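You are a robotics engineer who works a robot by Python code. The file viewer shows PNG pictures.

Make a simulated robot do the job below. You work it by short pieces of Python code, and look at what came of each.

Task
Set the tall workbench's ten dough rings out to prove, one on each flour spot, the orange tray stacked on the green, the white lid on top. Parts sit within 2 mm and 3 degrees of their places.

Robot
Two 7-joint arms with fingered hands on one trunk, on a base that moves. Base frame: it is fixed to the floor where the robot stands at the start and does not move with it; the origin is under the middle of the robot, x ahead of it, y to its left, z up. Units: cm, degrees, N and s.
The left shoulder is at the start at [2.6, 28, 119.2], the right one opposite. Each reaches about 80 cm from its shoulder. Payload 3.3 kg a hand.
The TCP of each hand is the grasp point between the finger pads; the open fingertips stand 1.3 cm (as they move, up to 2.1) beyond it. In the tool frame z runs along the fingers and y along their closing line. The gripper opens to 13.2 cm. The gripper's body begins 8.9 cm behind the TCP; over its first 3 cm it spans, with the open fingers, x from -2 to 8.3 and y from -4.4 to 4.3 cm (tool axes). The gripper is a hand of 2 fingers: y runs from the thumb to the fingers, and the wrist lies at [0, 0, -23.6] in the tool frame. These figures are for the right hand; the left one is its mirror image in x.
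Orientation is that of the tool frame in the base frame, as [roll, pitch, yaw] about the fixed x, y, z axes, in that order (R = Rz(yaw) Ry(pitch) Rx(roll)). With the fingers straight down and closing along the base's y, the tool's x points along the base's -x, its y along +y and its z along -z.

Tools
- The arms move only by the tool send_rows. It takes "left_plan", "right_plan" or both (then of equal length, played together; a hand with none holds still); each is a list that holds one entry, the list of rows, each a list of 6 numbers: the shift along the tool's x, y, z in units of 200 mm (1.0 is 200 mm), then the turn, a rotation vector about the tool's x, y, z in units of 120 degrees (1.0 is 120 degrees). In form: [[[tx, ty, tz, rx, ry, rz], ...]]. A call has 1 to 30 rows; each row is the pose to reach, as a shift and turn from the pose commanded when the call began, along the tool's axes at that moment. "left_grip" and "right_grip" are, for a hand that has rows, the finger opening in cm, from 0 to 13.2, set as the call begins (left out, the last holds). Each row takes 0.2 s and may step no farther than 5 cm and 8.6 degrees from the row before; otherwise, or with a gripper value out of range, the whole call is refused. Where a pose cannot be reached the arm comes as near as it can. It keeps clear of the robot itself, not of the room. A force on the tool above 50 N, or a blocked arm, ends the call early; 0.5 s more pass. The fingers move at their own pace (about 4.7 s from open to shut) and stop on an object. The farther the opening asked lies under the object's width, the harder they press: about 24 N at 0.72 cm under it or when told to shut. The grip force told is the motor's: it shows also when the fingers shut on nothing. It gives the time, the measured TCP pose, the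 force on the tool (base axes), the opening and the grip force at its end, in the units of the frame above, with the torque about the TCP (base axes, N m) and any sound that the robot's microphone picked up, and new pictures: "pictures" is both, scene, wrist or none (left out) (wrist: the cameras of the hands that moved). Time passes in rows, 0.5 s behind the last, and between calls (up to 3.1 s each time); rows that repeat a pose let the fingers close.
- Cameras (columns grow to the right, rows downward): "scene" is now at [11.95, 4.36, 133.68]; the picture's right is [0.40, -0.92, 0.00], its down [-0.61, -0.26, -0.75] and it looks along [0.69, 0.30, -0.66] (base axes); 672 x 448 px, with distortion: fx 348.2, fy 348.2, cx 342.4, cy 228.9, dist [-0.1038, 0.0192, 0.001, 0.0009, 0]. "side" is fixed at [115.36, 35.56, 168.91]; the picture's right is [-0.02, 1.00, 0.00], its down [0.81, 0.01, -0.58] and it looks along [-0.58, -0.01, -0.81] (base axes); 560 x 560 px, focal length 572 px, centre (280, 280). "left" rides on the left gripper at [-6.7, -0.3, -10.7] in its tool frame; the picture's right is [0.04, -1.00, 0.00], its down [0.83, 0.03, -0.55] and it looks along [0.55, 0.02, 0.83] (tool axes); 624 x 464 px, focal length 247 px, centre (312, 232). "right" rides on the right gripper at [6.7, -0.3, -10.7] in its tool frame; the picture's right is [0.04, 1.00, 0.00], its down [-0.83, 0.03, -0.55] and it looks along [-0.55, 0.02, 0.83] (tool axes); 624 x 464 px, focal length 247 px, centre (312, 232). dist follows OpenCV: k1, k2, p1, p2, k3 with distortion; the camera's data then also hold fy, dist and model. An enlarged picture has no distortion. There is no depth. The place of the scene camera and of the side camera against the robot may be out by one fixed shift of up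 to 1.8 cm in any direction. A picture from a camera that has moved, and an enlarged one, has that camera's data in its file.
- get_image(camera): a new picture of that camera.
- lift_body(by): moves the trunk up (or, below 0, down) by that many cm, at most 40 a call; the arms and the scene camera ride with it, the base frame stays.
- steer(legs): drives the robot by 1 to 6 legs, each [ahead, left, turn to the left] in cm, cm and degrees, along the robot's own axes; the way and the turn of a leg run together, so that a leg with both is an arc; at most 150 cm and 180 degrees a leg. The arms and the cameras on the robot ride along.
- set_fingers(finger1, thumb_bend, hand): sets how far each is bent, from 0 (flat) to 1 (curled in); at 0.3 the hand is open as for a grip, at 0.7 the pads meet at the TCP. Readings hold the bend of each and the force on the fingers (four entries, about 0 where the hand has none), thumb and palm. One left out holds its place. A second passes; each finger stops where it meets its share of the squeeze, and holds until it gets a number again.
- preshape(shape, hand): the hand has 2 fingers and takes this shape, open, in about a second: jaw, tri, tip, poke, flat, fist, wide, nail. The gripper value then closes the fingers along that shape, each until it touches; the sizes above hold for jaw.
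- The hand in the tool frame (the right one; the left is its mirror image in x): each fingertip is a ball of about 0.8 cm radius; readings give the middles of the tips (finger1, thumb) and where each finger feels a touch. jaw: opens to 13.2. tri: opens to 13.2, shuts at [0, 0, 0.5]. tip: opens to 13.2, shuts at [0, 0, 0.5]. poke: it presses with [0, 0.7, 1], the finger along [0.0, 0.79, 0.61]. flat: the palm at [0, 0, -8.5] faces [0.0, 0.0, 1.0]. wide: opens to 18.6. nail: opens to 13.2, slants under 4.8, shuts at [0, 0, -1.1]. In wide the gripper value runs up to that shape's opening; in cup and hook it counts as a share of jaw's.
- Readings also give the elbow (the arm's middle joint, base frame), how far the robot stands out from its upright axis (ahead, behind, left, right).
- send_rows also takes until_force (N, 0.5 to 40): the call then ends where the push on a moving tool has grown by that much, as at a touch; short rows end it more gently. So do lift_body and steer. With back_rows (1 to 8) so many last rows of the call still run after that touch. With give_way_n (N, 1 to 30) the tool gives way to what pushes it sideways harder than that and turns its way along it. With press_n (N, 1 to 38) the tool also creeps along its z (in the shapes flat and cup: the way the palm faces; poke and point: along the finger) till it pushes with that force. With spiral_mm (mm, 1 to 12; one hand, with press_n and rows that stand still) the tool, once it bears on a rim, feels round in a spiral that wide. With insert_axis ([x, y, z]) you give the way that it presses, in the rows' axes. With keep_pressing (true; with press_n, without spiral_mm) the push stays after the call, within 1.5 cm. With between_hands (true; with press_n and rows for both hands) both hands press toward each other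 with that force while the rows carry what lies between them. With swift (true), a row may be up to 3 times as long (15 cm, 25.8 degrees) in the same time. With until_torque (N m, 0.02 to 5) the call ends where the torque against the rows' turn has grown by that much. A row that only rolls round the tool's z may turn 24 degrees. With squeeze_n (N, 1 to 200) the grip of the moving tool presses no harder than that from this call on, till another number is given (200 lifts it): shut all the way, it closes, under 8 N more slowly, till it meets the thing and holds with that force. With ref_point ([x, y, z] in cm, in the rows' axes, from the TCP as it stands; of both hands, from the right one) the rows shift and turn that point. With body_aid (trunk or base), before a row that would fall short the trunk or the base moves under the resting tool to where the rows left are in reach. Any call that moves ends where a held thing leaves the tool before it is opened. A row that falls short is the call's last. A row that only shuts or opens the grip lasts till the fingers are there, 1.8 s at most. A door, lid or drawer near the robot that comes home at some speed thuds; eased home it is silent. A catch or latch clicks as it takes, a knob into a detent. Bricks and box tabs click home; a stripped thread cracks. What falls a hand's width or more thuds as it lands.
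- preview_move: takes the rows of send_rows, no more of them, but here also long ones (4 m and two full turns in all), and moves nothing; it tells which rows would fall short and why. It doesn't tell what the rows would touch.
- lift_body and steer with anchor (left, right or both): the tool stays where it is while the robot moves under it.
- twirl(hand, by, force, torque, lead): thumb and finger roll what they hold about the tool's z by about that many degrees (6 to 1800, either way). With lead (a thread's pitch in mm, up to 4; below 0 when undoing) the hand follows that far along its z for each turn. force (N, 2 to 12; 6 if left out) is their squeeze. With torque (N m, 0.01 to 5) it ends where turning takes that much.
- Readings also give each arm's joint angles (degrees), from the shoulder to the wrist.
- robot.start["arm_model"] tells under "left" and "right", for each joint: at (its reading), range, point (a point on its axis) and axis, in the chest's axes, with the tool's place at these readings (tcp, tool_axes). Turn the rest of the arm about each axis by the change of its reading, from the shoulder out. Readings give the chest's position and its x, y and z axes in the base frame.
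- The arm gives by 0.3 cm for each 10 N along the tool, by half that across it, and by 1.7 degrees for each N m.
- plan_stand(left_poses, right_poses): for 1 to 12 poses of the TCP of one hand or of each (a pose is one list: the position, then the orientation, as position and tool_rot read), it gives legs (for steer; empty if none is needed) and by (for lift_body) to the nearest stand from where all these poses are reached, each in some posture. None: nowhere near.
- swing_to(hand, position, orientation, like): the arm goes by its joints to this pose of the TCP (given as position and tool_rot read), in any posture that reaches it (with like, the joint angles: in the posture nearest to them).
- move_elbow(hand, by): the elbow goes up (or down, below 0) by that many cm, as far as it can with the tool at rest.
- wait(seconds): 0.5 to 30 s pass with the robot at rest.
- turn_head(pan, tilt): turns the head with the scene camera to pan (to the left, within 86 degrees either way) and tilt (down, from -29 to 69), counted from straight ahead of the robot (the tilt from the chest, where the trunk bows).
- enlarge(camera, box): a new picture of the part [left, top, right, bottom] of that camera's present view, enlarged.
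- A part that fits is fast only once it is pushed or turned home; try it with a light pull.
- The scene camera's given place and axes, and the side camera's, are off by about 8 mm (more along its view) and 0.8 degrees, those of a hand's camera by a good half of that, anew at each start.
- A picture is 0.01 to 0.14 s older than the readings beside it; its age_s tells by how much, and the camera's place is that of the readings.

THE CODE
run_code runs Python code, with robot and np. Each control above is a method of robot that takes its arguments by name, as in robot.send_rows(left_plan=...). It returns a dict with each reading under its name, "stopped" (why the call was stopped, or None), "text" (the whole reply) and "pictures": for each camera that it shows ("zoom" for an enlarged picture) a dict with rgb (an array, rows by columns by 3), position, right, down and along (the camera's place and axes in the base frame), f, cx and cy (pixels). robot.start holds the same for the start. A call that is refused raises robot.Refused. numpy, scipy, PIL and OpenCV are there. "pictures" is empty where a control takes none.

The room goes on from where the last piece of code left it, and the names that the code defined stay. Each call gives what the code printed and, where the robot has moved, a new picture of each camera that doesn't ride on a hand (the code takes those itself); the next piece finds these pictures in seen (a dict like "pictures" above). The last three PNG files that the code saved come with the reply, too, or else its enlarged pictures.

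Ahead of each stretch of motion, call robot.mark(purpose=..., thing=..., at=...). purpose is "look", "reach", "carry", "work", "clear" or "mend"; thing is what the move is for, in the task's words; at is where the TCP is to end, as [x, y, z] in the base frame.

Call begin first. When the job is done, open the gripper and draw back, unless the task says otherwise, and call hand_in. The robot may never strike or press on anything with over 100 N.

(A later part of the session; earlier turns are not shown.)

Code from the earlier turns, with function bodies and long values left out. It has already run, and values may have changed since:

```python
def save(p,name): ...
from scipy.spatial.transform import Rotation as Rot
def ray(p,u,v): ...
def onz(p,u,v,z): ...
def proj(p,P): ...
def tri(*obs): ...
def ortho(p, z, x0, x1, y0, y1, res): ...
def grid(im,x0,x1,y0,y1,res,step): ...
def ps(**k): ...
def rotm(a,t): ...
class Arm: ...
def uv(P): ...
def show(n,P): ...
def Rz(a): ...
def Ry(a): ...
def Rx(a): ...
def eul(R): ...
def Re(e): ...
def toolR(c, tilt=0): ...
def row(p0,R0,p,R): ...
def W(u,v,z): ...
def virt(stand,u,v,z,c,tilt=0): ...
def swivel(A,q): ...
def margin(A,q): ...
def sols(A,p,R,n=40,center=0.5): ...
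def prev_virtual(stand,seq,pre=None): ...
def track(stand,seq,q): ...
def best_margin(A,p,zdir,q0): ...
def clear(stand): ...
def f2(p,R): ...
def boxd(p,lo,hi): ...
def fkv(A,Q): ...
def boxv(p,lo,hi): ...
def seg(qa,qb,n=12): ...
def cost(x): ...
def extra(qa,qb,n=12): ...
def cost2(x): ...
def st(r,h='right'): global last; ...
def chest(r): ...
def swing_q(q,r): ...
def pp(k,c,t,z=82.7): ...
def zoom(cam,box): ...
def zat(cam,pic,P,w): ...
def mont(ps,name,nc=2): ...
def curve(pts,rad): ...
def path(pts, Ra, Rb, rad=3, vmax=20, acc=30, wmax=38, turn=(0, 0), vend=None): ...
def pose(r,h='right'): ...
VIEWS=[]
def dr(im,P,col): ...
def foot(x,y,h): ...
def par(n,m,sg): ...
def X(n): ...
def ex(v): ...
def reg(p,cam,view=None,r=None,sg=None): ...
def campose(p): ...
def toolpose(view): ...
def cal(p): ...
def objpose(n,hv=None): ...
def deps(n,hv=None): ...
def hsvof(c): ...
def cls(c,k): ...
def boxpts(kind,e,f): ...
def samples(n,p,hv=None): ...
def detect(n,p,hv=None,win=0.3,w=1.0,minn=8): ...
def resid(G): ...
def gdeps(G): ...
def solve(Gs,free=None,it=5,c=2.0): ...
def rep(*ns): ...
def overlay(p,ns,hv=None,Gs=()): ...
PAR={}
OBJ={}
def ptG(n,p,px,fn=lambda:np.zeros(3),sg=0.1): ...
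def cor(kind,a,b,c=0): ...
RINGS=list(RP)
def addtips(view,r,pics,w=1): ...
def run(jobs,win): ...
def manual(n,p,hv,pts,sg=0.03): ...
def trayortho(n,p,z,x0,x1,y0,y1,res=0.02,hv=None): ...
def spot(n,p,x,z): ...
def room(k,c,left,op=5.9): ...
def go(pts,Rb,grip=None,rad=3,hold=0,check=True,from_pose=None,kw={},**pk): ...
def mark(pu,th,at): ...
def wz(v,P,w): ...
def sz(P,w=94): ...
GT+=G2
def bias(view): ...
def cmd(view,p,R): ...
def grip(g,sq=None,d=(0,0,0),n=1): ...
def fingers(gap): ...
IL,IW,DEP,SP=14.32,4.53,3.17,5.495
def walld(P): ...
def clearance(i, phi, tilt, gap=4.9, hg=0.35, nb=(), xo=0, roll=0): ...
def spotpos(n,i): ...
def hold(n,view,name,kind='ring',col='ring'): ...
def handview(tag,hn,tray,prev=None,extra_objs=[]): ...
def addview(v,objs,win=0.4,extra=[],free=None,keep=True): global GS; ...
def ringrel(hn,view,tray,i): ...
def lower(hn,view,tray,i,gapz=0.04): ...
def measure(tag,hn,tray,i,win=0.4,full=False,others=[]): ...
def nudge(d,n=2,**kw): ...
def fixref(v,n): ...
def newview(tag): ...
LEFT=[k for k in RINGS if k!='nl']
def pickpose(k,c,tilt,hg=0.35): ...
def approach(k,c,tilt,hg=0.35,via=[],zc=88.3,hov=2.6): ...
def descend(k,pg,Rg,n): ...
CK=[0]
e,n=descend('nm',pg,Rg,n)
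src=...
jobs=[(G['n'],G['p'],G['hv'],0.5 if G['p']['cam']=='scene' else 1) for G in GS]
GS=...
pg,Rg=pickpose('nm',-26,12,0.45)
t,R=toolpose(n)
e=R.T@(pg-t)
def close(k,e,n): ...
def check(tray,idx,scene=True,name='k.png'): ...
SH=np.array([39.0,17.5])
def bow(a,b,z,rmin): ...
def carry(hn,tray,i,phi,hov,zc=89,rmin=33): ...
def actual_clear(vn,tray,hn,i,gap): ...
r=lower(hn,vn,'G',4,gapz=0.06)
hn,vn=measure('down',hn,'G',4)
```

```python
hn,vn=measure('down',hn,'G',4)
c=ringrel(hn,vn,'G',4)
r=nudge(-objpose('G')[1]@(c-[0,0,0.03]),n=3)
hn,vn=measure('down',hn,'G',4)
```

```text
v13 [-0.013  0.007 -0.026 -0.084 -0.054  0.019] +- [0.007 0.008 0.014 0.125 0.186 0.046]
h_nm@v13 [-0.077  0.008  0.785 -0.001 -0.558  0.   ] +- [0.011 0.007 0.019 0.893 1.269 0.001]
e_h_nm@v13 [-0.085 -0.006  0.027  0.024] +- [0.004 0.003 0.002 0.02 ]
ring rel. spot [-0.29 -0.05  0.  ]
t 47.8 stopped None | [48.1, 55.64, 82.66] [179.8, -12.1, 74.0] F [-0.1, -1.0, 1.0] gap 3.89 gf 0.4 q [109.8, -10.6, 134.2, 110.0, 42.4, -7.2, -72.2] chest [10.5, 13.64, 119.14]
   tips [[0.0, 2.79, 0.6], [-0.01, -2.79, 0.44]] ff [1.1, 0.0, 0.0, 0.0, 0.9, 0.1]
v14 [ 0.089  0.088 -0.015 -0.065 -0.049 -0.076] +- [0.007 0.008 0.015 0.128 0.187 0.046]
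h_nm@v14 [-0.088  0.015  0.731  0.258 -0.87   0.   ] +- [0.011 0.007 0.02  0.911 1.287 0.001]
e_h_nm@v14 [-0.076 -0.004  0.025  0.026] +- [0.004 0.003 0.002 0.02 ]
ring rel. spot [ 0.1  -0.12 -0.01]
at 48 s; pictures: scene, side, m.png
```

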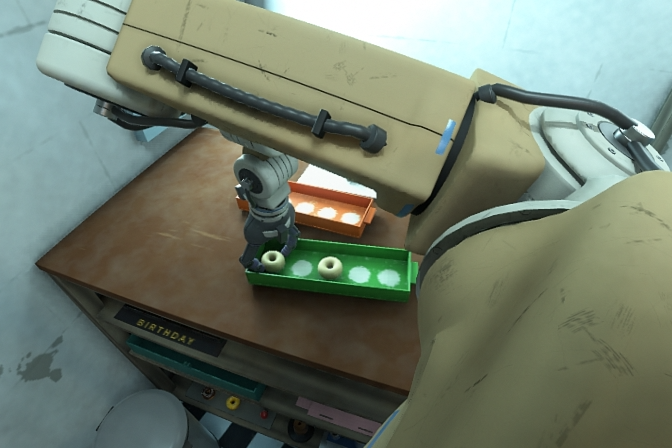

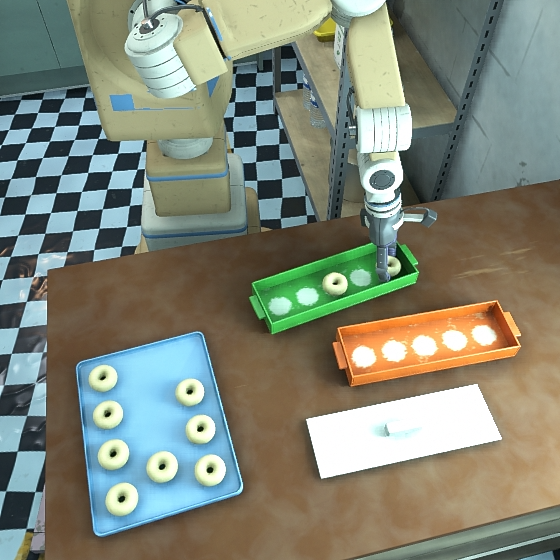

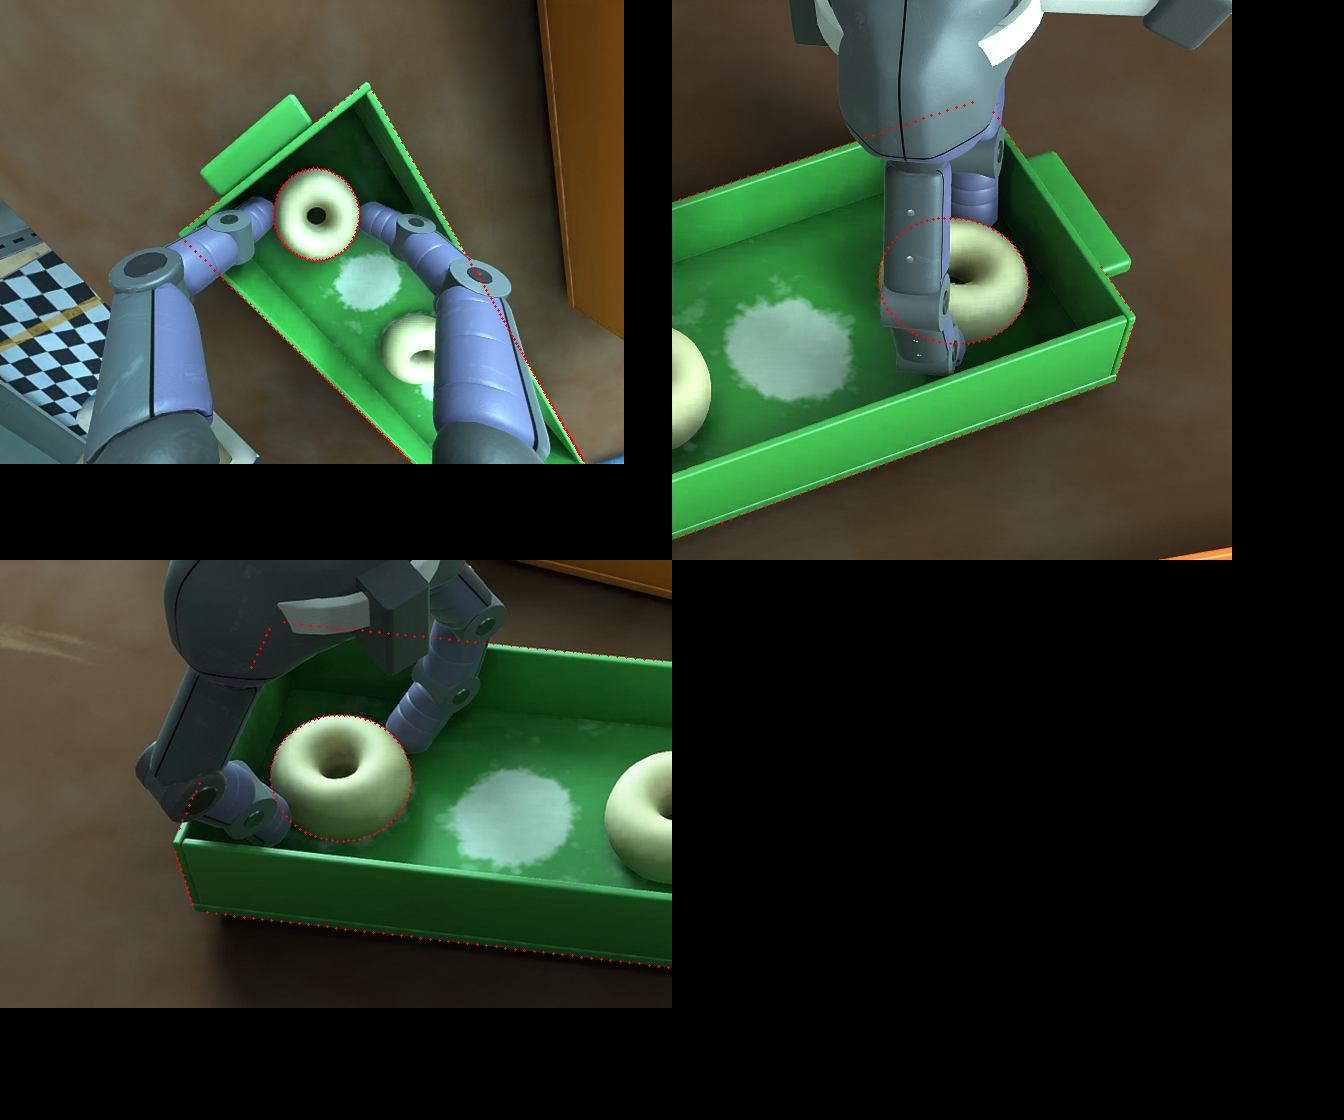

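```python
hn,vn=measure('down',hn,'G',4)
c=ringrel(hn,vn,'G',4)
if np.linalg.norm(c[:2])>0.09:
    r=nudge(-objpose('G')[1]@np.r_[0.75*c[:2],0],n=2)
    hn,vn=measure('down',hn,'G',4)
```

```text
v15 [ 0.088  0.088 -0.014 -0.064 -0.036 -0.075] +- [0.007 0.008 0.015 0.127 0.187 0.046]
h_nm@v15 [-0.087  0.017  0.73   0.25  -0.794  0.   ] +- [0.011 0.007 0.02  0.915 1.298 0.001]
e_h_nm@v15 [-0.076 -0.005  0.026  0.026] +- [0.004 0.003 0.002 0.02 ]
ring rel. spot [ 0.09 -0.12 -0.01]
t 48.4 stopped None | [48.15, 55.63, 82.63] [179.8, -12.1, 74.0] F [0.4, -0.1, 1.4] gap 3.84 gf 0.5 q [109.8, -10.7, 134.2, 110.2, 42.4, -7.4, -72.2] chest [10.5, 13.64, 119.14]
   tips [[0.0, 2.79, 0.6], [-0.01, -2.79, 0.44]] ff [1.1, 0.0, 0.0, 0.1, 1.0, 0.1]
v16 [ 0.001  0.036  0.106 -0.109 -0.04   0.02 ] +- [0.007 0.007 0.015 0.127 0.187 0.048]
h_nm@v16 [-0.062  0.025  0.71  -0.089 -0.634  0.   ] +- [0.011 0.007 0.02  0.907 1.258 0.001]
e_h_nm@v16 [-0.068 -0.005  0.023  0.027] +- [0.004 0.003 0.002 0.02 ]
ring rel. spot [ 0.07 -0.06 -0.01]
at 48 s; pictures: scene, side, m.png
```

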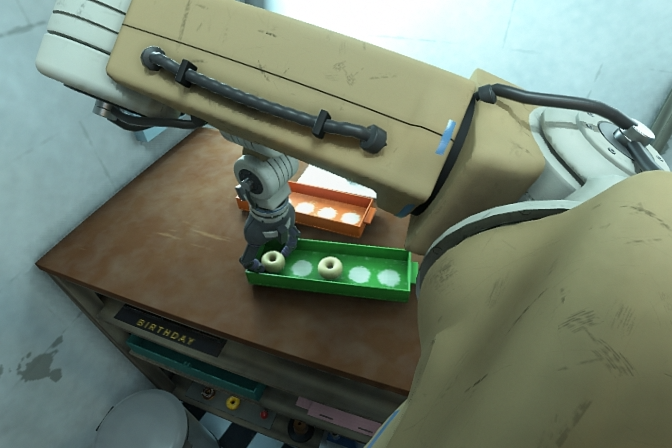

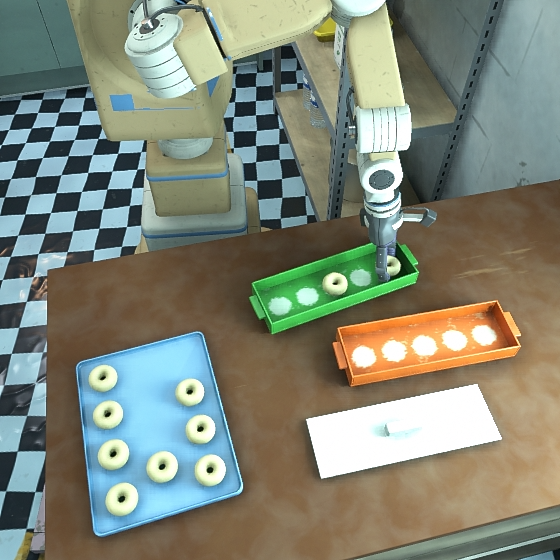

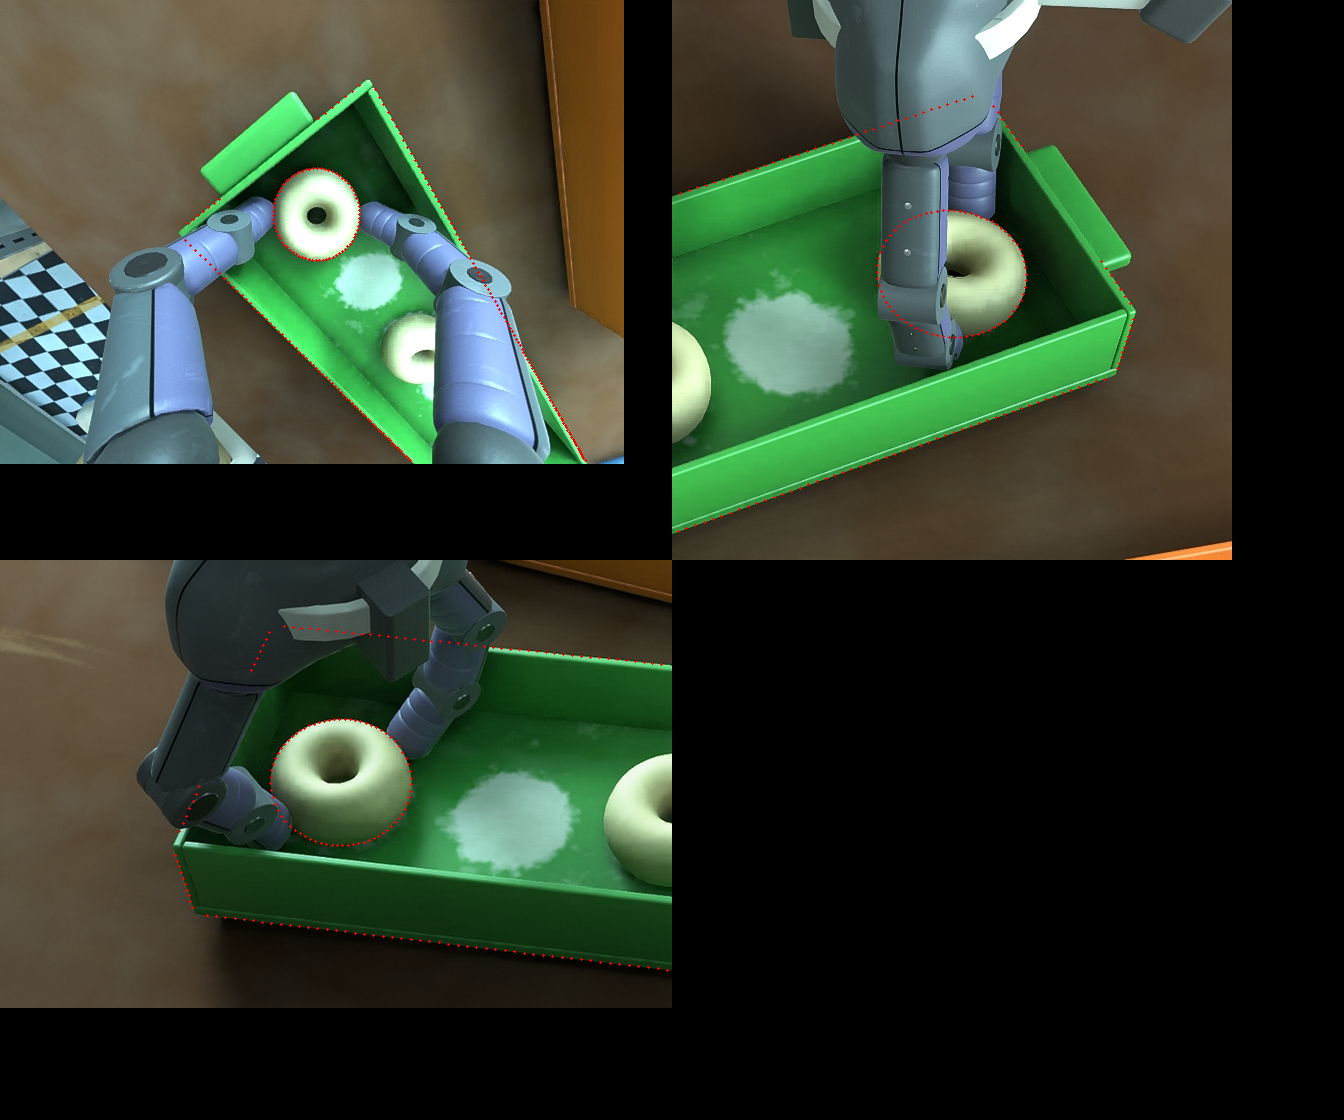

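```python
def release(hn,tray,i,g=4.8):
    mark('clear','dough ring',pose(last)[0]);grip(g,n=2);return measure('released',hn,tray,i)
hn,vn=release(hn,'G',4)
```

```text
t 49.6 stopped None | [48.14, 55.62, 82.59] [179.8, -12.1, 74.0] F [0.5, -0.4, -0.1] gap 4.7 gf 0.1 q [109.8, -10.7, 134.2, 110.2, 42.4, -7.4, -72.2] chest [10.5, 13.64, 119.14]
   tips [[-0.11, 3.13, 0.65], [-0.06, -3.24, 0.46]] ff [0.1, 0.0, 0.1, 0.1, 0.0, 0.0] bend [0.55, 0.56]
v17 [ 0.003  0.032  0.092 -0.108 -0.036  0.026] +- [0.007 0.008 0.014 0.126 0.187 0.046]
h_nm@v17 [-0.036  0.03   0.66  -0.053  0.006  0.   ] +- [0.012 0.008 0.02  0.932 1.1   0.001]
e_h_nm@v17 [-0.015 -0.     0.004  0.027] +- [0.004 0.003 0.002 0.021]
ring rel. spot [ 0.06 -0.06  0.  ]
at 50 s; pictures: scene, side, m.png
```

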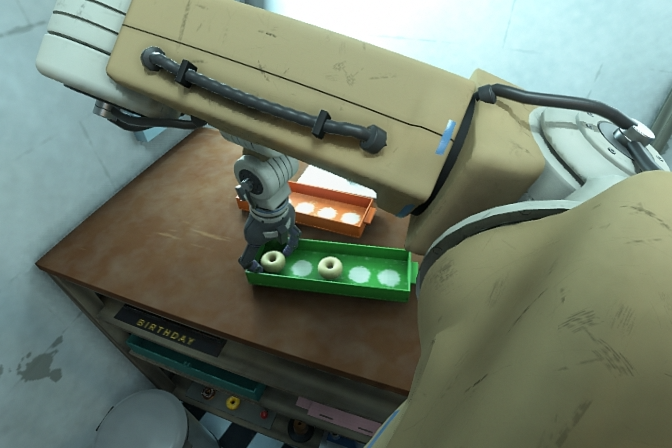

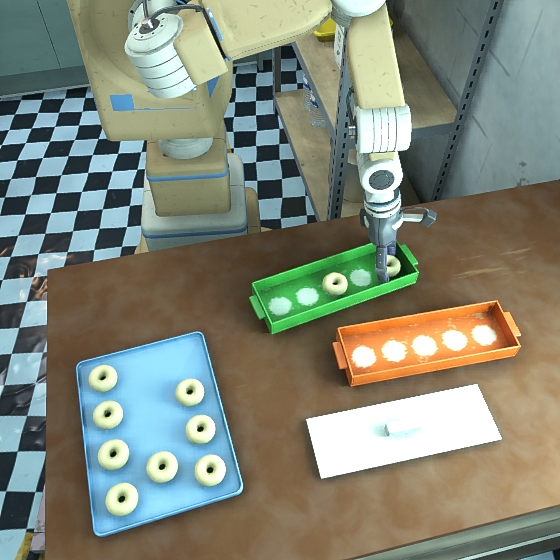

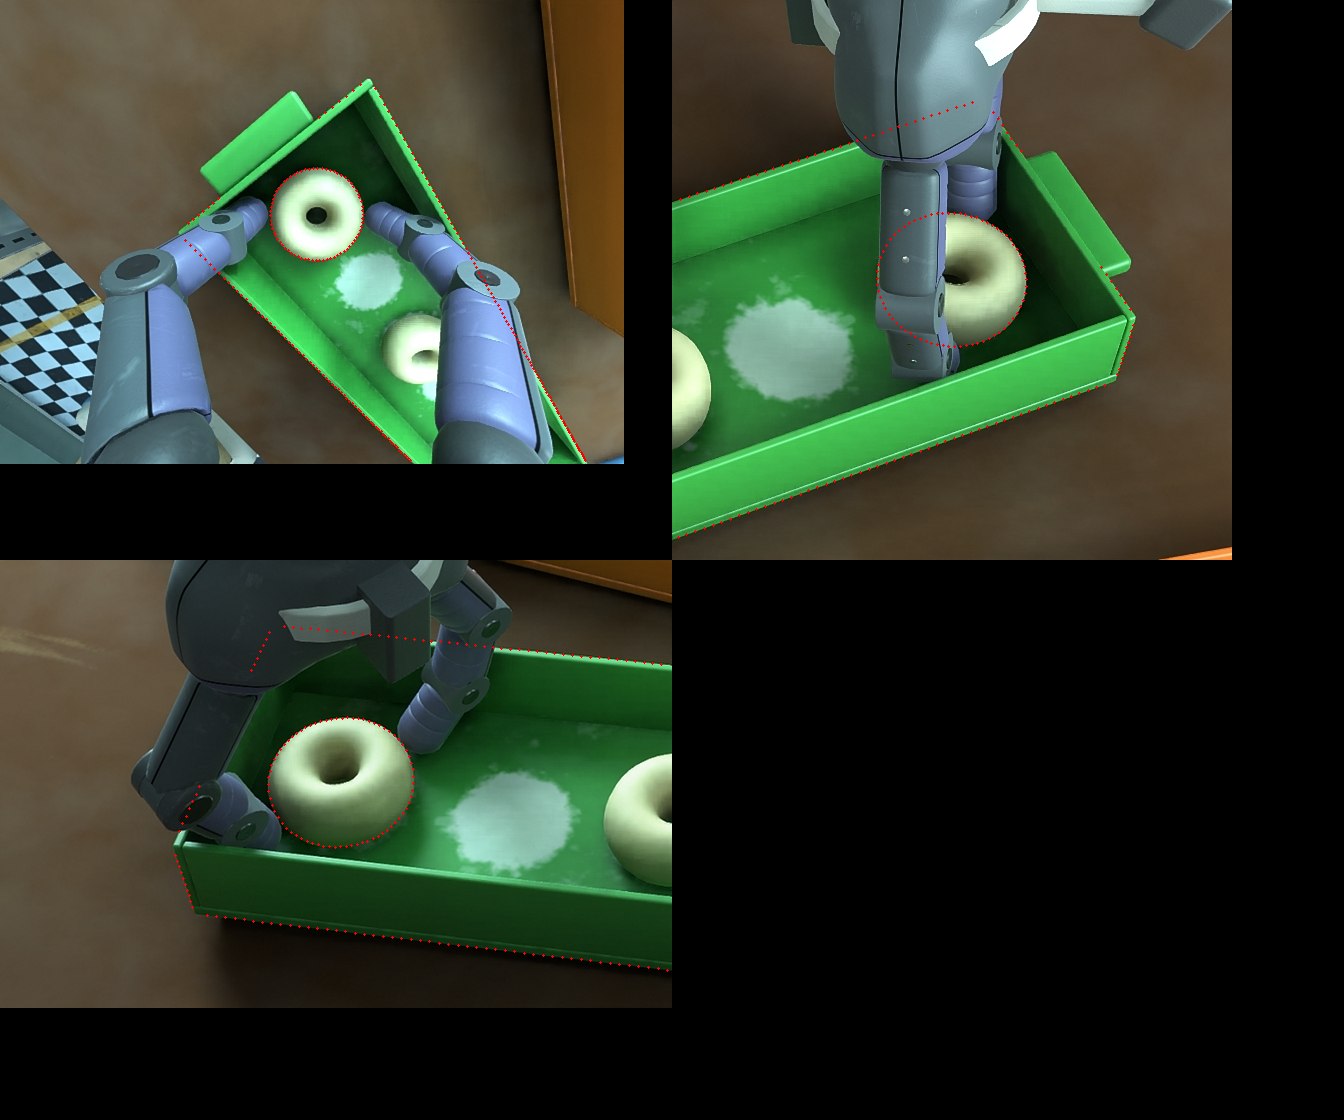

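```python
def path(pts,Ra,Rb,rad=3,vmax=20,acc=30,wmax=38,turn=(0,0),vend=None,soft=None):
    S,C=curve(pts,rad);L=S[-1];ds=S[1]-S[0]
    rv=Rot.from_matrix(Ra.T@Rb).as_rotvec();ang=np.degrees(np.linalg.norm(rv))
    f=np.clip((S-turn[0])/max(L-turn[0]-turn[1],1e-6),0,1)
    df=np.gradient(f,ds)*ang
    d1=np.gradient(C,ds,axis=0);k=np.linalg.norm(np.gradient(d1,ds,axis=0),axis=1)
    v=np.minimum(np.minimum(vmax,wmax/np.maximum(df,1e-6)),np.sqrt(1.5*acc/np.maximum(k,1e-6)))
    if soft:v=np.minimum(v,soft[0]+soft[1]*S)
    v[0]=v[-1]=0
    for i in range(1,len(S)):v[i]=min(v[i],np.sqrt(v[i-1]**2+2*acc*ds))
    for i in range(len(S)-2,-1,-1):v[i]=min(v[i],np.sqrt(v[i+1]**2+2*(vend or acc)*ds))
    t=np.r_[0,np.cumsum(2*ds/(v[1:]+v[:-1]))];n=max(1,int(np.ceil(t[-1]/0.2)))
    ss=np.interp(np.arange(1,n+1)/n*t[-1],t,S)
    return [(np.array([np.interp(x,S,C[:,k]) for k in range(3)]),Ra@Rot.from_rotvec(rv*np.interp(x,S,f)).as_matrix()) for x in ss]
def approach(k,c,tilt,hg=0.4,zc=88.3,hov=2.6,g=None,rmin=33):
    pg,Rg=pickpose(k,c,tilt,hg);p0,R0=toolpose(VIEWS[-1]['name']);mark('reach','dough ring',pg);via=bow(p0,pg,zc,rmin)
    r=go([np.r_[p0[:2],zc]]+via+[np.r_[pg[:2],zc],pg+[0,0,hov]],Rg,rad=[(3.2,6)]+[10]*len(via)+[(7,4)],turn=(3.5,0.5),soft=(1.5,4),grip=g,from_pose=(p0,R0))
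    v=newview('hover '+k);n=v['name'];wz(v,objpose(k)[0],220);wz(v,objpose(k)[0],400)
    addview(v,LEFT,0.5,free={n},keep=False);rep(n)
    t,R=toolpose(n);print('hand rel. pick pose',t-pg,np.degrees(Rot.from_matrix(R@Rg.T).as_rotvec()))
    assert np.linalg.norm((t-pg)[:2])<0.8
    return pg,Rg,n
pg,Rg,n=approach('l2',-26,0,g=5.1)
Gc=check('G',[2,4])
e,n=descend('l2',pg,Rg,n)
```

```text
t 53.6 stopped None | [74.23, 20.92, 84.93] [179.9, -0.1, 64.3] F [0.3, 0.1, 0.3] gap 4.96 gf 0.1 q [120.9, 54.5, 96.3, 104.6, 56.4, 8.4, -129.6] chest [10.72, 13.69, 119.25]
   rows 18 err [0.09 0.22 0.16] tips [[0.01, 3.31, 0.57], [0.04, -3.46, 0.54]] ff [0.1, 0.1, 0.1, 0.0, 0.1, 0.1]
v18 [-0.057  0.03  -0.06   0.111 -0.094 -0.089] +- [0.005 0.005 0.011 0.042 0.047 0.025]
hand rel. pick pose [0.12 0.21 2.69] [ 0.19 -0.08  0.45]
G#2 [ 52.55  45.41 113.08] moved [ 0.   -0.01  0.01]
   G#2.2 offset mm [0.2  0.01] strain [-0.  0. -0.]
   G#2.4 offset mm [ 0.79 -0.38] strain [ 0.01 -0.   -0.  ]
t 55.3 stopped None | [74.21, 20.63, 82.16] [-180.0, 0.0, 63.9] F [-0.3, 0.7, 0.4] gap 5.65 gf 0.1 q [118.6, 57.6, 102.3, 102.7, 52.5, 6.4, -129.2] chest [10.73, 13.68, 119.25]
   rows 6 err [ 0.07 -0.07 -0.01] tips [[-0.02, 3.68, 0.61], [0.05, -3.67, 0.5]] ff [0.0, 0.1, 0.0, 0.0, 0.0, 0.1]
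to go, tool axes [ 0.08 -0.11  0.04]
at 55 s; pictures: scene, side, k.png, d.png
```

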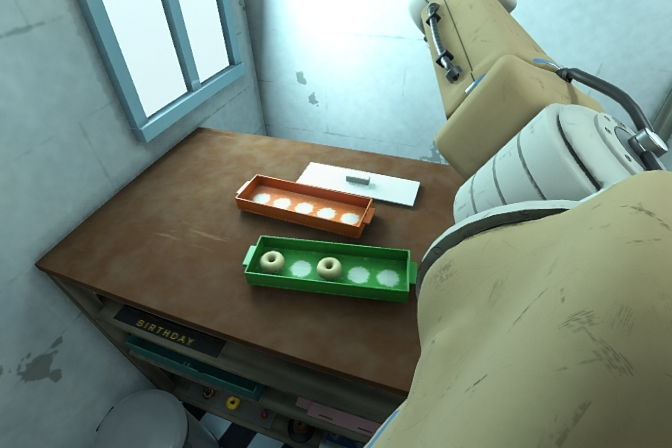

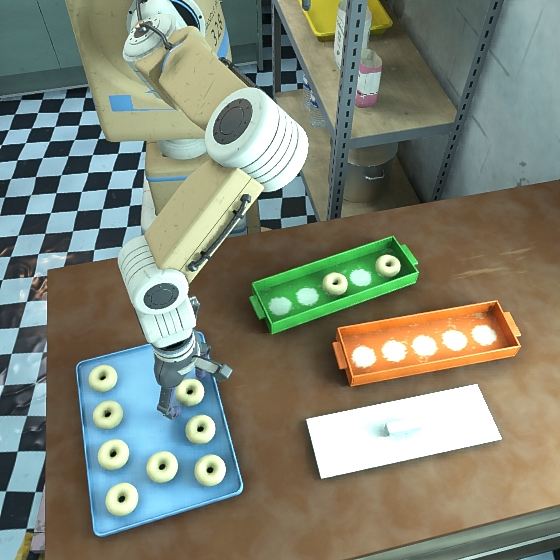

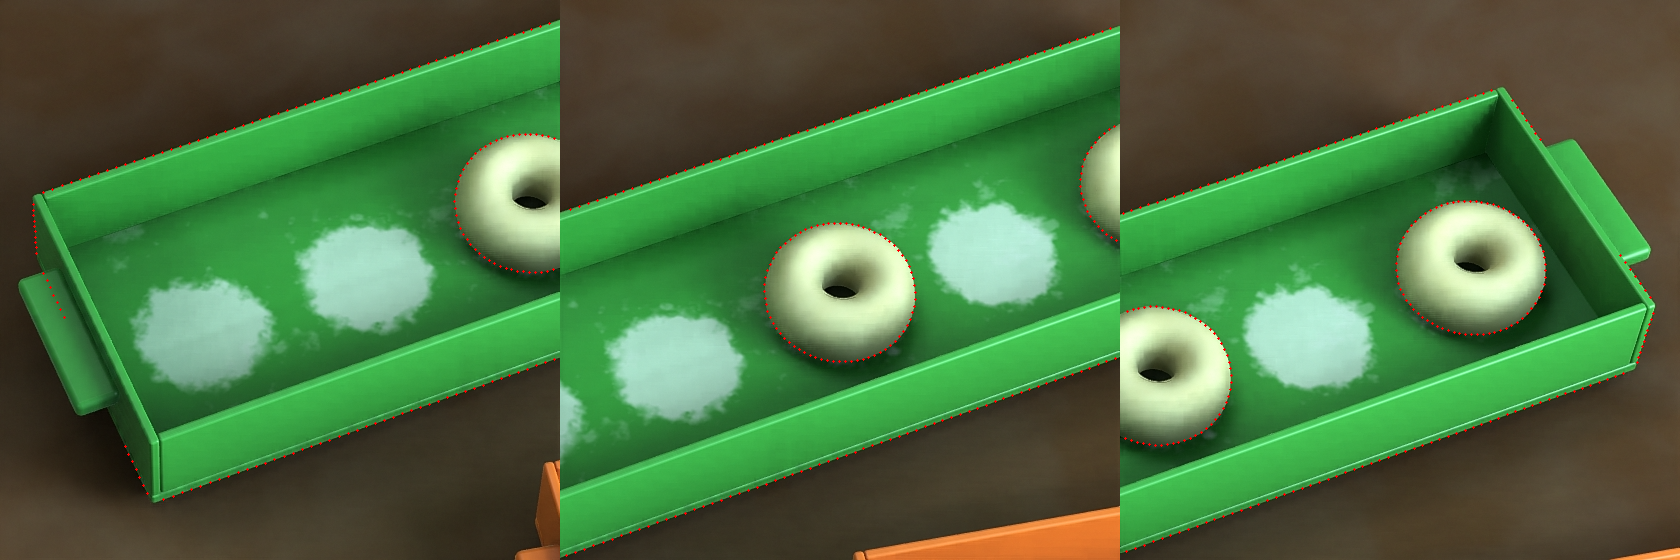

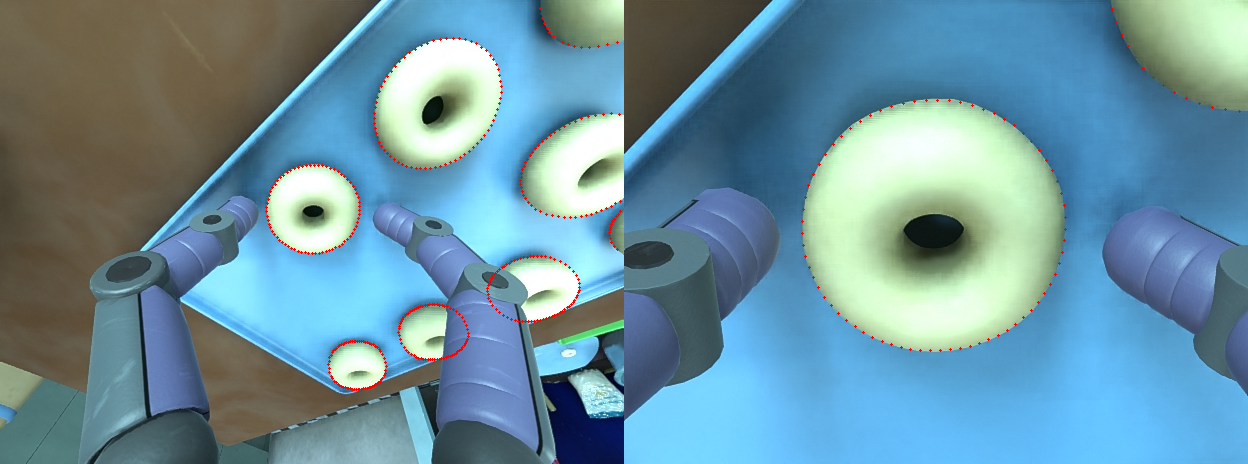

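```python
def close(k,e,n):
    global FP
    e=np.clip(e,-.25,.25);r=grip(3.75,3,d=e,n=4);print('   touch',r.get('right_touch'))
    assert min(r['right_finger forces'][0],r['right_finger forces'][4])>0.8
    LEFT.remove(k);t,R=toolpose(n);to,Ro=objpose(k);hn='h_'+k;FP=(t+R@e,R)
    OBJ[hn]=dict(kind='ring',col='ring',parent='hand',R0=R.T@Ro);par(hn,np.r_[R.T@(to-t)-e,0,0,0],.2);par('e_'+hn,[-.04,-.04,0,0],.05);return hn
def carry(hn,tray,i,phi,hov,zc=89,rmin=33,ff=(0,0,0)):
    Rp=OBJ[hn]['R0'].T
    c_now=np.degrees(np.arctan2(Rp[1,1],Rp[0,1]));Rp=Rz(X(tray)[-1]-90+phi-c_now)@Rp
    pp_=spotpos(tray,i)-Rp@X(hn)[:3];p0,R0=FP;mark('carry','dough ring',pp_);pp_=pp_+ff;via=bow(p0,pp_,zc,rmin)
    go([np.r_[p0[:2],zc]]+via+[np.r_[pp_[:2],zc],pp_+[0,0,hov]],Rp,rad=[(4,6)]+[10]*len(via)+[(6,3.2)],turn=(3,5.5-hov),from_pose=FP,vend=18)
    if OBJ[tray]['col']=='orange':OBJ[hn]['col']='ringo'
    return measure('hover',hn,tray,i)
hn=close('l2',e,n)
hn,vn=carry(hn,'G',3,-47,0.9,ff=(0.15,0,0))
```

```text
t 56.2 stopped None | [74.02, 20.7, 82.24] [179.9, 0.0, 63.9] F [0.1, 0.2, 0.7] gap 4.28 gf 2.8 q [118.5, 57.2, 102.6, 103.1, 52.3, 6.2, -129.1] chest [10.73, 13.69, 119.25]
   tips [[0.01, 2.79, 0.5], [-0.05, -2.88, 0.42]] ff [2.1, 0.1, 0.0, 0.0, 2.1, 0.0] bend [0.58, 0.57]
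   touch [[0.07, 2.23, 0.43], [-0.01, -2.13, 0.4]]
t 60.2 stopped None | [50.6, 50.63, 83.37] [179.9, 0.1, 65.6] F [-0.6, -0.6, -0.8] gap 4.09 gf 2.9 q [109.4, -5.3, 127.9, 108.3, 50.6, 6.4, -69.3] chest [10.52, 13.72, 119.06]
   rows 18 err [ 0.02  0.19 -0.25] tips [[-0.05, 2.67, 0.5], [-0.01, -2.74, 0.38]] ff [1.4, 0.0, 0.0, 0.1, 1.3, 0.1]
v20 [ 0.     0.051 -0.058 -0.118 -0.11  -0.01 ] +- [0.009 0.016 0.017 0.109 0.161 0.057]
h_l2@v20 [-0.027 -0.037  0.793  0.234 -0.821  0.   ] +- [0.014 0.006 0.025 0.736 1.3   0.001]
e_h_l2@v20 [-0.072 -0.006  0.031  0.006] +- [0.004 0.003 0.002 0.019]
ring rel. spot [-0.07 -0.21  0.68]
at 60 s; pictures: scene, side, m.png
```

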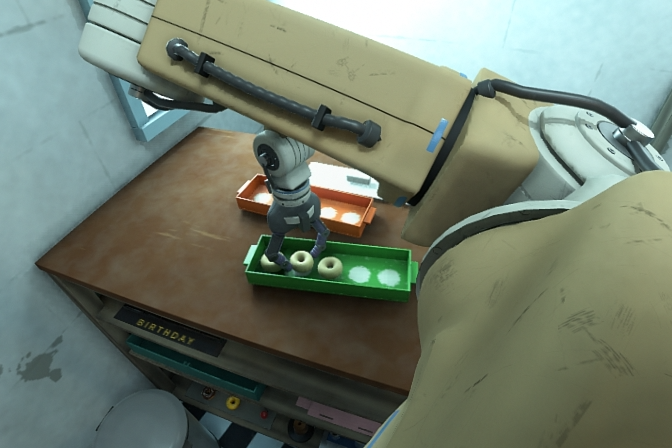

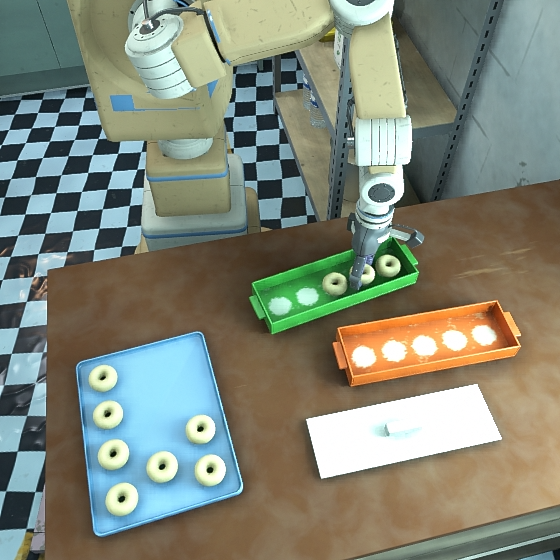

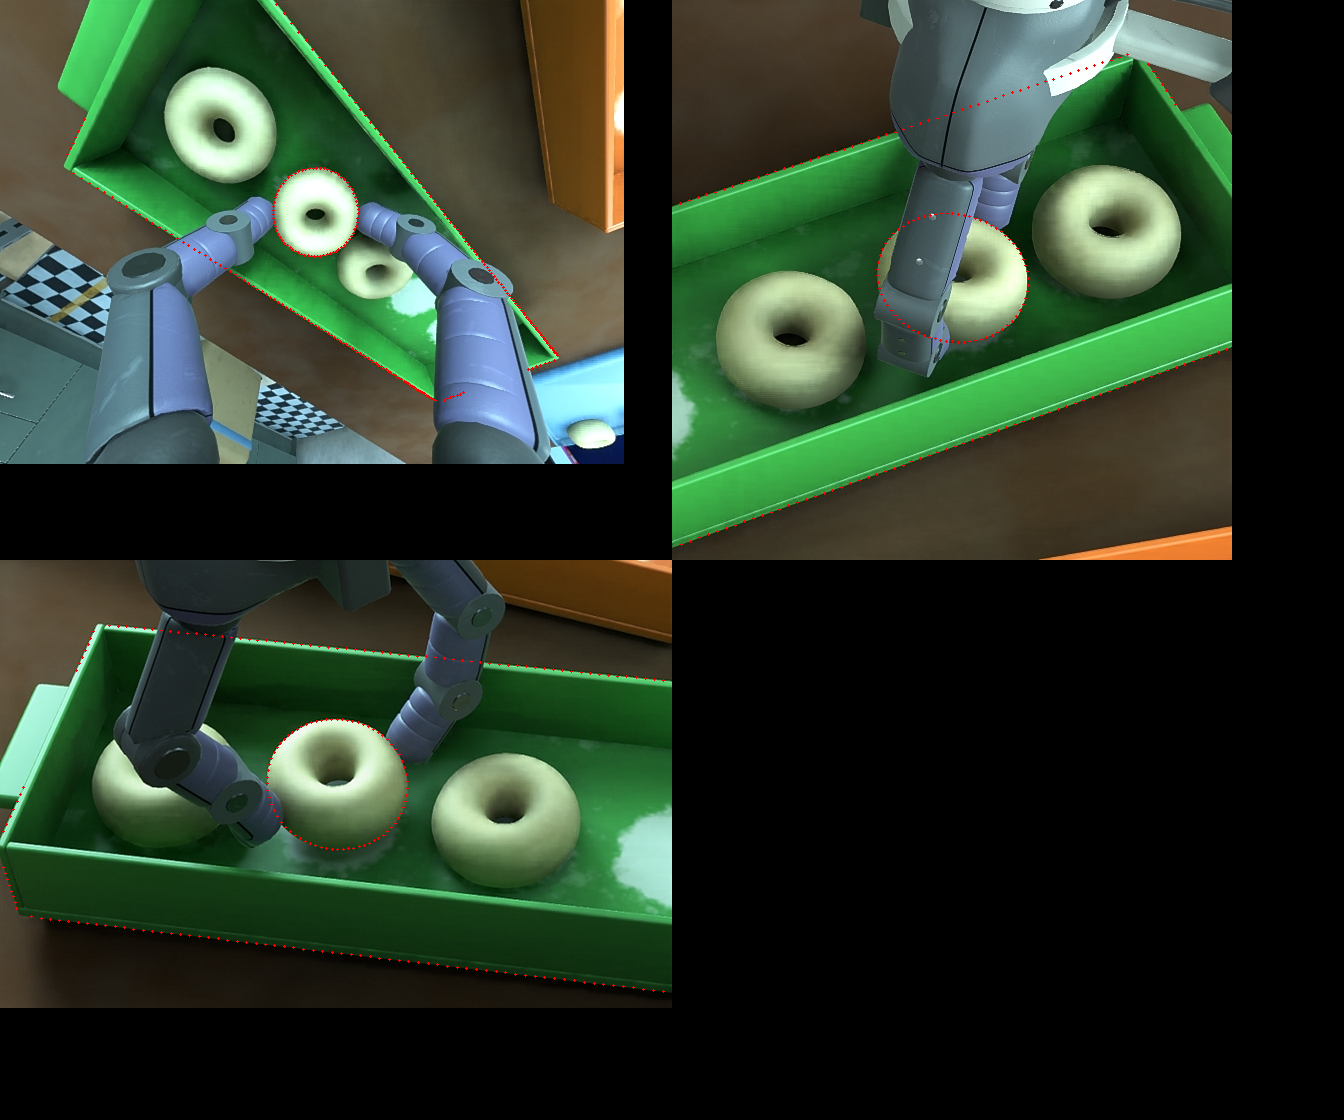

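```python
def settle(hn,vn,tray,i,tol=0.095,maxn=3):
    c=ringrel(hn,vn,tray,i);assert np.linalg.norm(c[:2])<0.7 and c[2]<2.6
    if c[2]>0.25:
        lower(hn,vn,tray,i,gapz=0.08);hn,vn=measure('down',hn,tray,i)
    for k in range(maxn):
        c=ringrel(hn,vn,tray,i)
        if np.linalg.norm(c[:2])<tol and c[2]<0.16:return hn,vn,True
        assert np.linalg.norm(c)<0.6
        nudge(-objpose(tray)[1]@np.r_[0.85*c[:2],c[2]-0.04],n=2);hn,vn=measure('down',hn,tray,i)
    c=ringrel(hn,vn,tray,i);return hn,vn,bool(np.linalg.norm(c[:2])<tol and c[2]<0.16)
hn,vn=measure('hover',hn,'G',3)
hn,vn,ok=settle(hn,vn,'G',3)
if ok:hn,vn=release(hn,'G',3,5.1)
```

```text
v21 [ 0.001  0.051 -0.06  -0.125 -0.099 -0.008] +- [0.009 0.016 0.017 0.109 0.161 0.056]
h_l2@v21 [-0.026 -0.036  0.79   0.378 -0.939  0.   ] +- [0.014 0.006 0.025 0.737 1.309 0.001]
e_h_l2@v21 [-0.073 -0.006  0.031  0.008] +- [0.004 0.003 0.002 0.019]
ring rel. spot [-0.07 -0.21  0.68]
rel [-0.07 -0.21  0.68] move [-0.22 -0.02 -0.6 ]
t 61.2 stopped None | [50.2, 50.67, 82.92] [-180.0, 0.0, 65.6] F [-0.1, 0.3, -0.7] gap 4.09 gf 2.9 q [108.7, -5.5, 128.4, 107.9, 50.3, 5.8, -68.5] chest [10.52, 13.71, 119.06]
   rows 4 err [-0.18  0.06  0.15] tips [[-0.05, 2.67, 0.5], [-0.01, -2.74, 0.38]] ff [1.3, 0.0, 0.0, 0.1, 1.4, 0.1]
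v22 [-0.029  0.024 -0.131 -0.103 -0.101 -0.024] +- [0.009 0.016 0.016 0.109 0.161 0.055]
h_l2@v22 [-0.027 -0.037  0.792  0.376 -0.865  0.   ] +- [0.014 0.006 0.024 0.737 1.314 0.001]
e_h_l2@v22 [-0.073 -0.005  0.031  0.006] +- [0.004 0.003 0.003 0.02 ]
ring rel. spot [0.13 0.01 0.2 ]
t 62.1 stopped None | [50.26, 50.45, 82.77] [-180.0, 0.0, 65.6] F [-0.5, 0.2, 1.0] gap 4.09 gf 2.8 q [108.4, -5.4, 128.4, 108.1, 50.3, 5.4, -68.9] chest [10.52, 13.7, 119.07]
   tips [[-0.05, 2.67, 0.5], [-0.01, -2.74, 0.38]] ff [1.5, 0.0, 0.0, 0.0, 1.6, 0.0]
v23 [ 0.106  0.02   0.001 -0.129 -0.086 -0.093] +- [0.009 0.015 0.015 0.109 0.161 0.055]
h_l2@v23 [-0.034 -0.041  0.771  0.193 -0.474  0.   ] +- [0.014 0.006 0.025 0.755 1.338 0.001]
e_h_l2@v23 [-0.072 -0.006  0.031  0.012] +- [0.004 0.003 0.003 0.021]
ring rel. spot [-0.04  0.03  0.03]
t 63.2 stopped None | [50.28, 50.44, 82.75] [-180.0, 0.0, 65.6] F [0.1, 0.5, 0.6] gap 5.11 gf 0.0 q [108.4, -5.4, 128.4, 108.1, 50.3, 5.4, -68.8] chest [10.52, 13.7, 119.06]
   tips [[0.05, 3.32, 0.46], [0.07, -3.29, 0.41]] ff [0.0, 0.0, 0.0, 0.1, 0.1, 0.0] bend [0.55, 0.55]
v24 [ 0.112  0.02  -0.006 -0.134 -0.082 -0.094] +- [0.009 0.015 0.015 0.108 0.16  0.057]
h_l2@v24 [-0.026 -0.056  0.752  0.373 -0.187  0.   ] +- [0.013 0.006 0.025 0.733 1.177 0.001]
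e_h_l2@v24 [-0.014  0.003  0.006  0.019] +- [0.004 0.003 0.003 0.021]
ring rel. spot [-0.04  0.02  0.01]
at 63 s; pictures: scene, side, m.png
```

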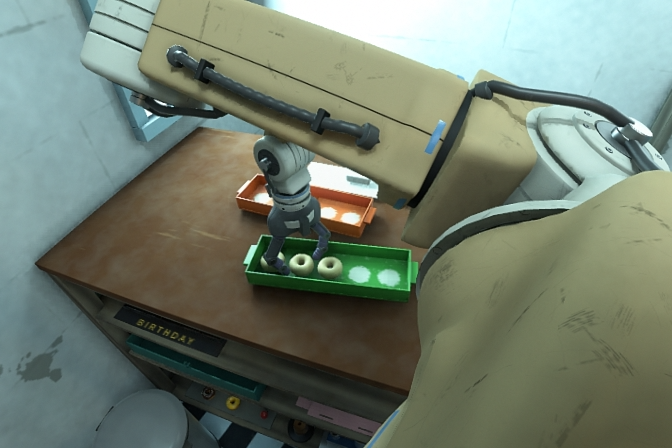

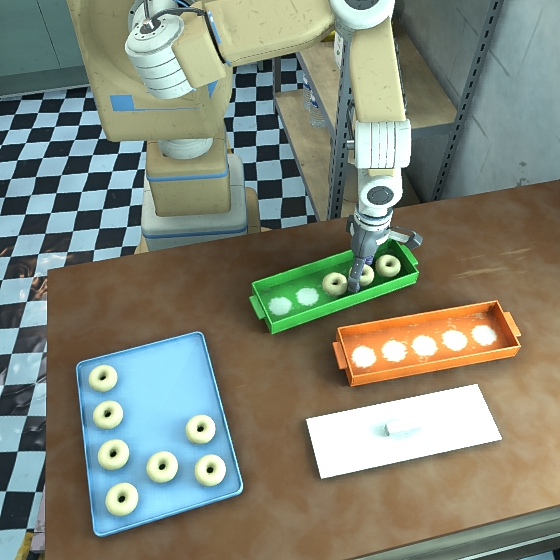

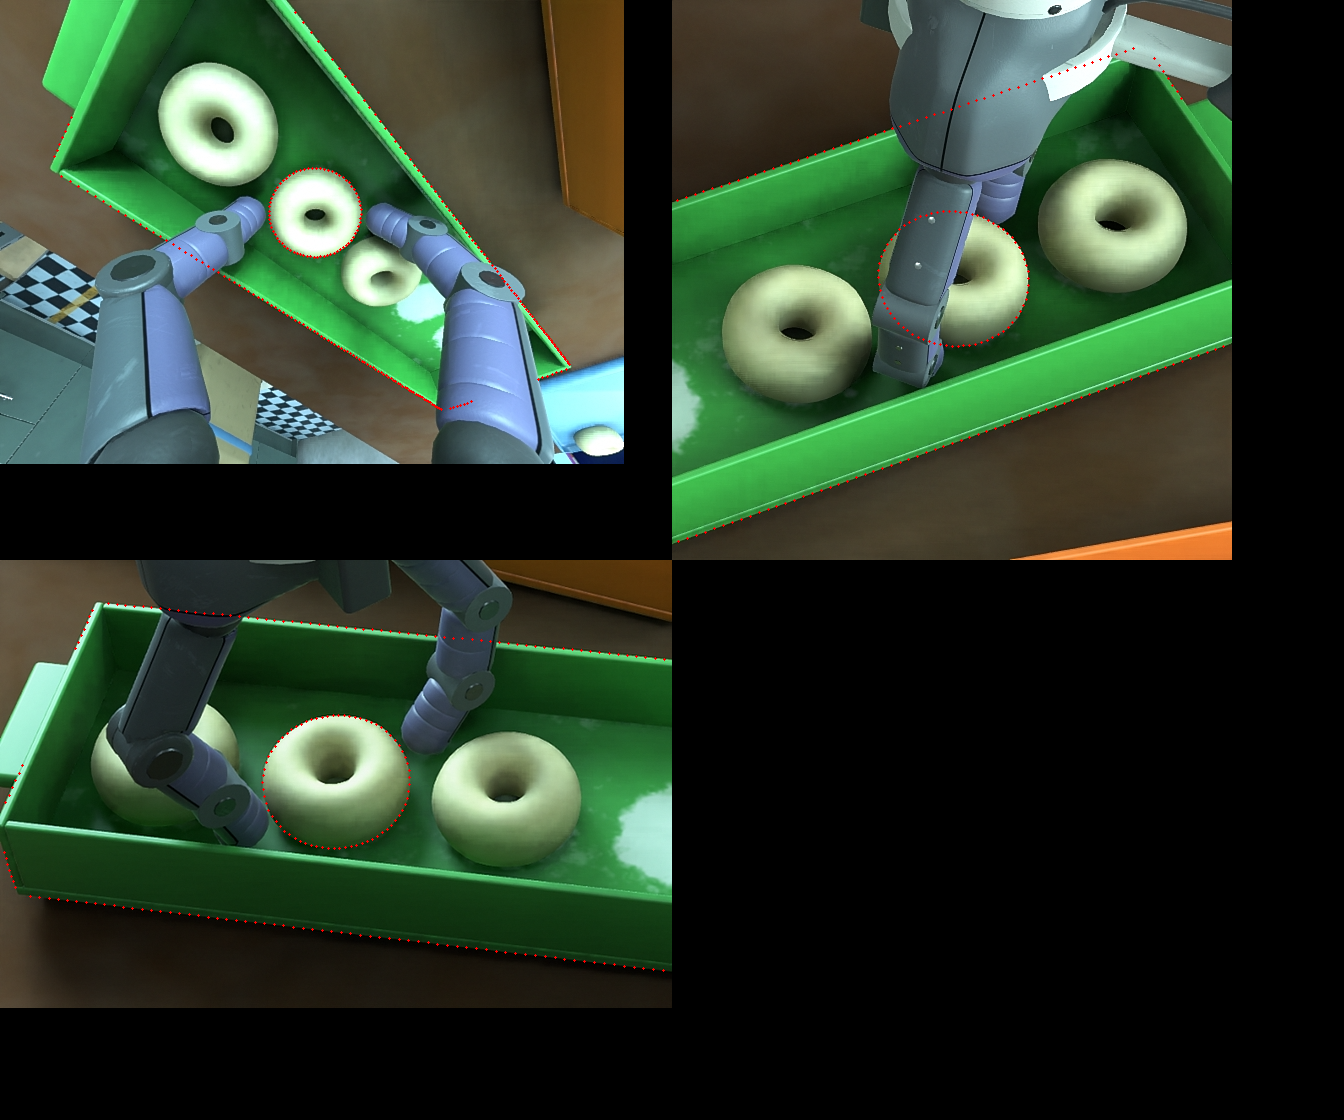

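```python
pg,Rg,n=approach('nr',-26,0)
Gc=check('G',[2,3,4])
e,n=descend('nr',pg,Rg,n)
```

```text
t 67.7 stopped None | [71.81, 6.07, 84.98] [179.9, 0.2, 64.4] F [1.1, -0.9, 0.3] gap 5.13 gf 0.0 q [128.7, 75.1, 73.4, 104.4, 68.7, 3.7, -150.3] chest [10.56, 13.47, 119.23]
   rows 20 err [0.04 0.03 0.21] tips [[0.05, 3.32, 0.46], [0.02, -3.45, 0.52]] ff [0.1, 0.0, 0.0, 0.0, 0.1, 0.1]
v25 [-0.109  0.059 -0.04   0.081  0.031  0.018] +- [0.009 0.014 0.013 0.186 0.115 0.059]
hand rel. pick pose [0.08 0.04 2.82] [-0.23 -0.14  0.38]
G#3 [ 52.55  45.41 113.07] moved [ 0.   -0.01  0.01]
   G#3.2 offset mm [0.2  0.02] strain [-0.  0. -0.]
   G#3.3 offset mm [-0.26  0.41] strain [ 0. -0. -0.]
   G#3.4 offset mm [ 0.79 -0.37] strain [ 0.01 -0.   -0.  ]
t 69.4 stopped None | [71.86, 6.12, 81.99] [-179.9, 0.1, 63.9] F [0.1, -0.6, -0.1] gap 5.79 gf 0.0 q [130.2, 77.8, 78.1, 101.7, 63.1, 2.4, -149.1] chest [10.57, 13.47, 119.23]
   rows 6 err [ 0.09  0.08 -0.18] tips [[0.0, 3.76, 0.47], [0.03, -3.7, 0.35]] ff [0.0, 0.2, 0.0, 0.0, 0.0, 0.1]
to go, tool axes [-0.08 -0.06 -0.14]
at 69 s; pictures: scene, side, k.png, d.png
```

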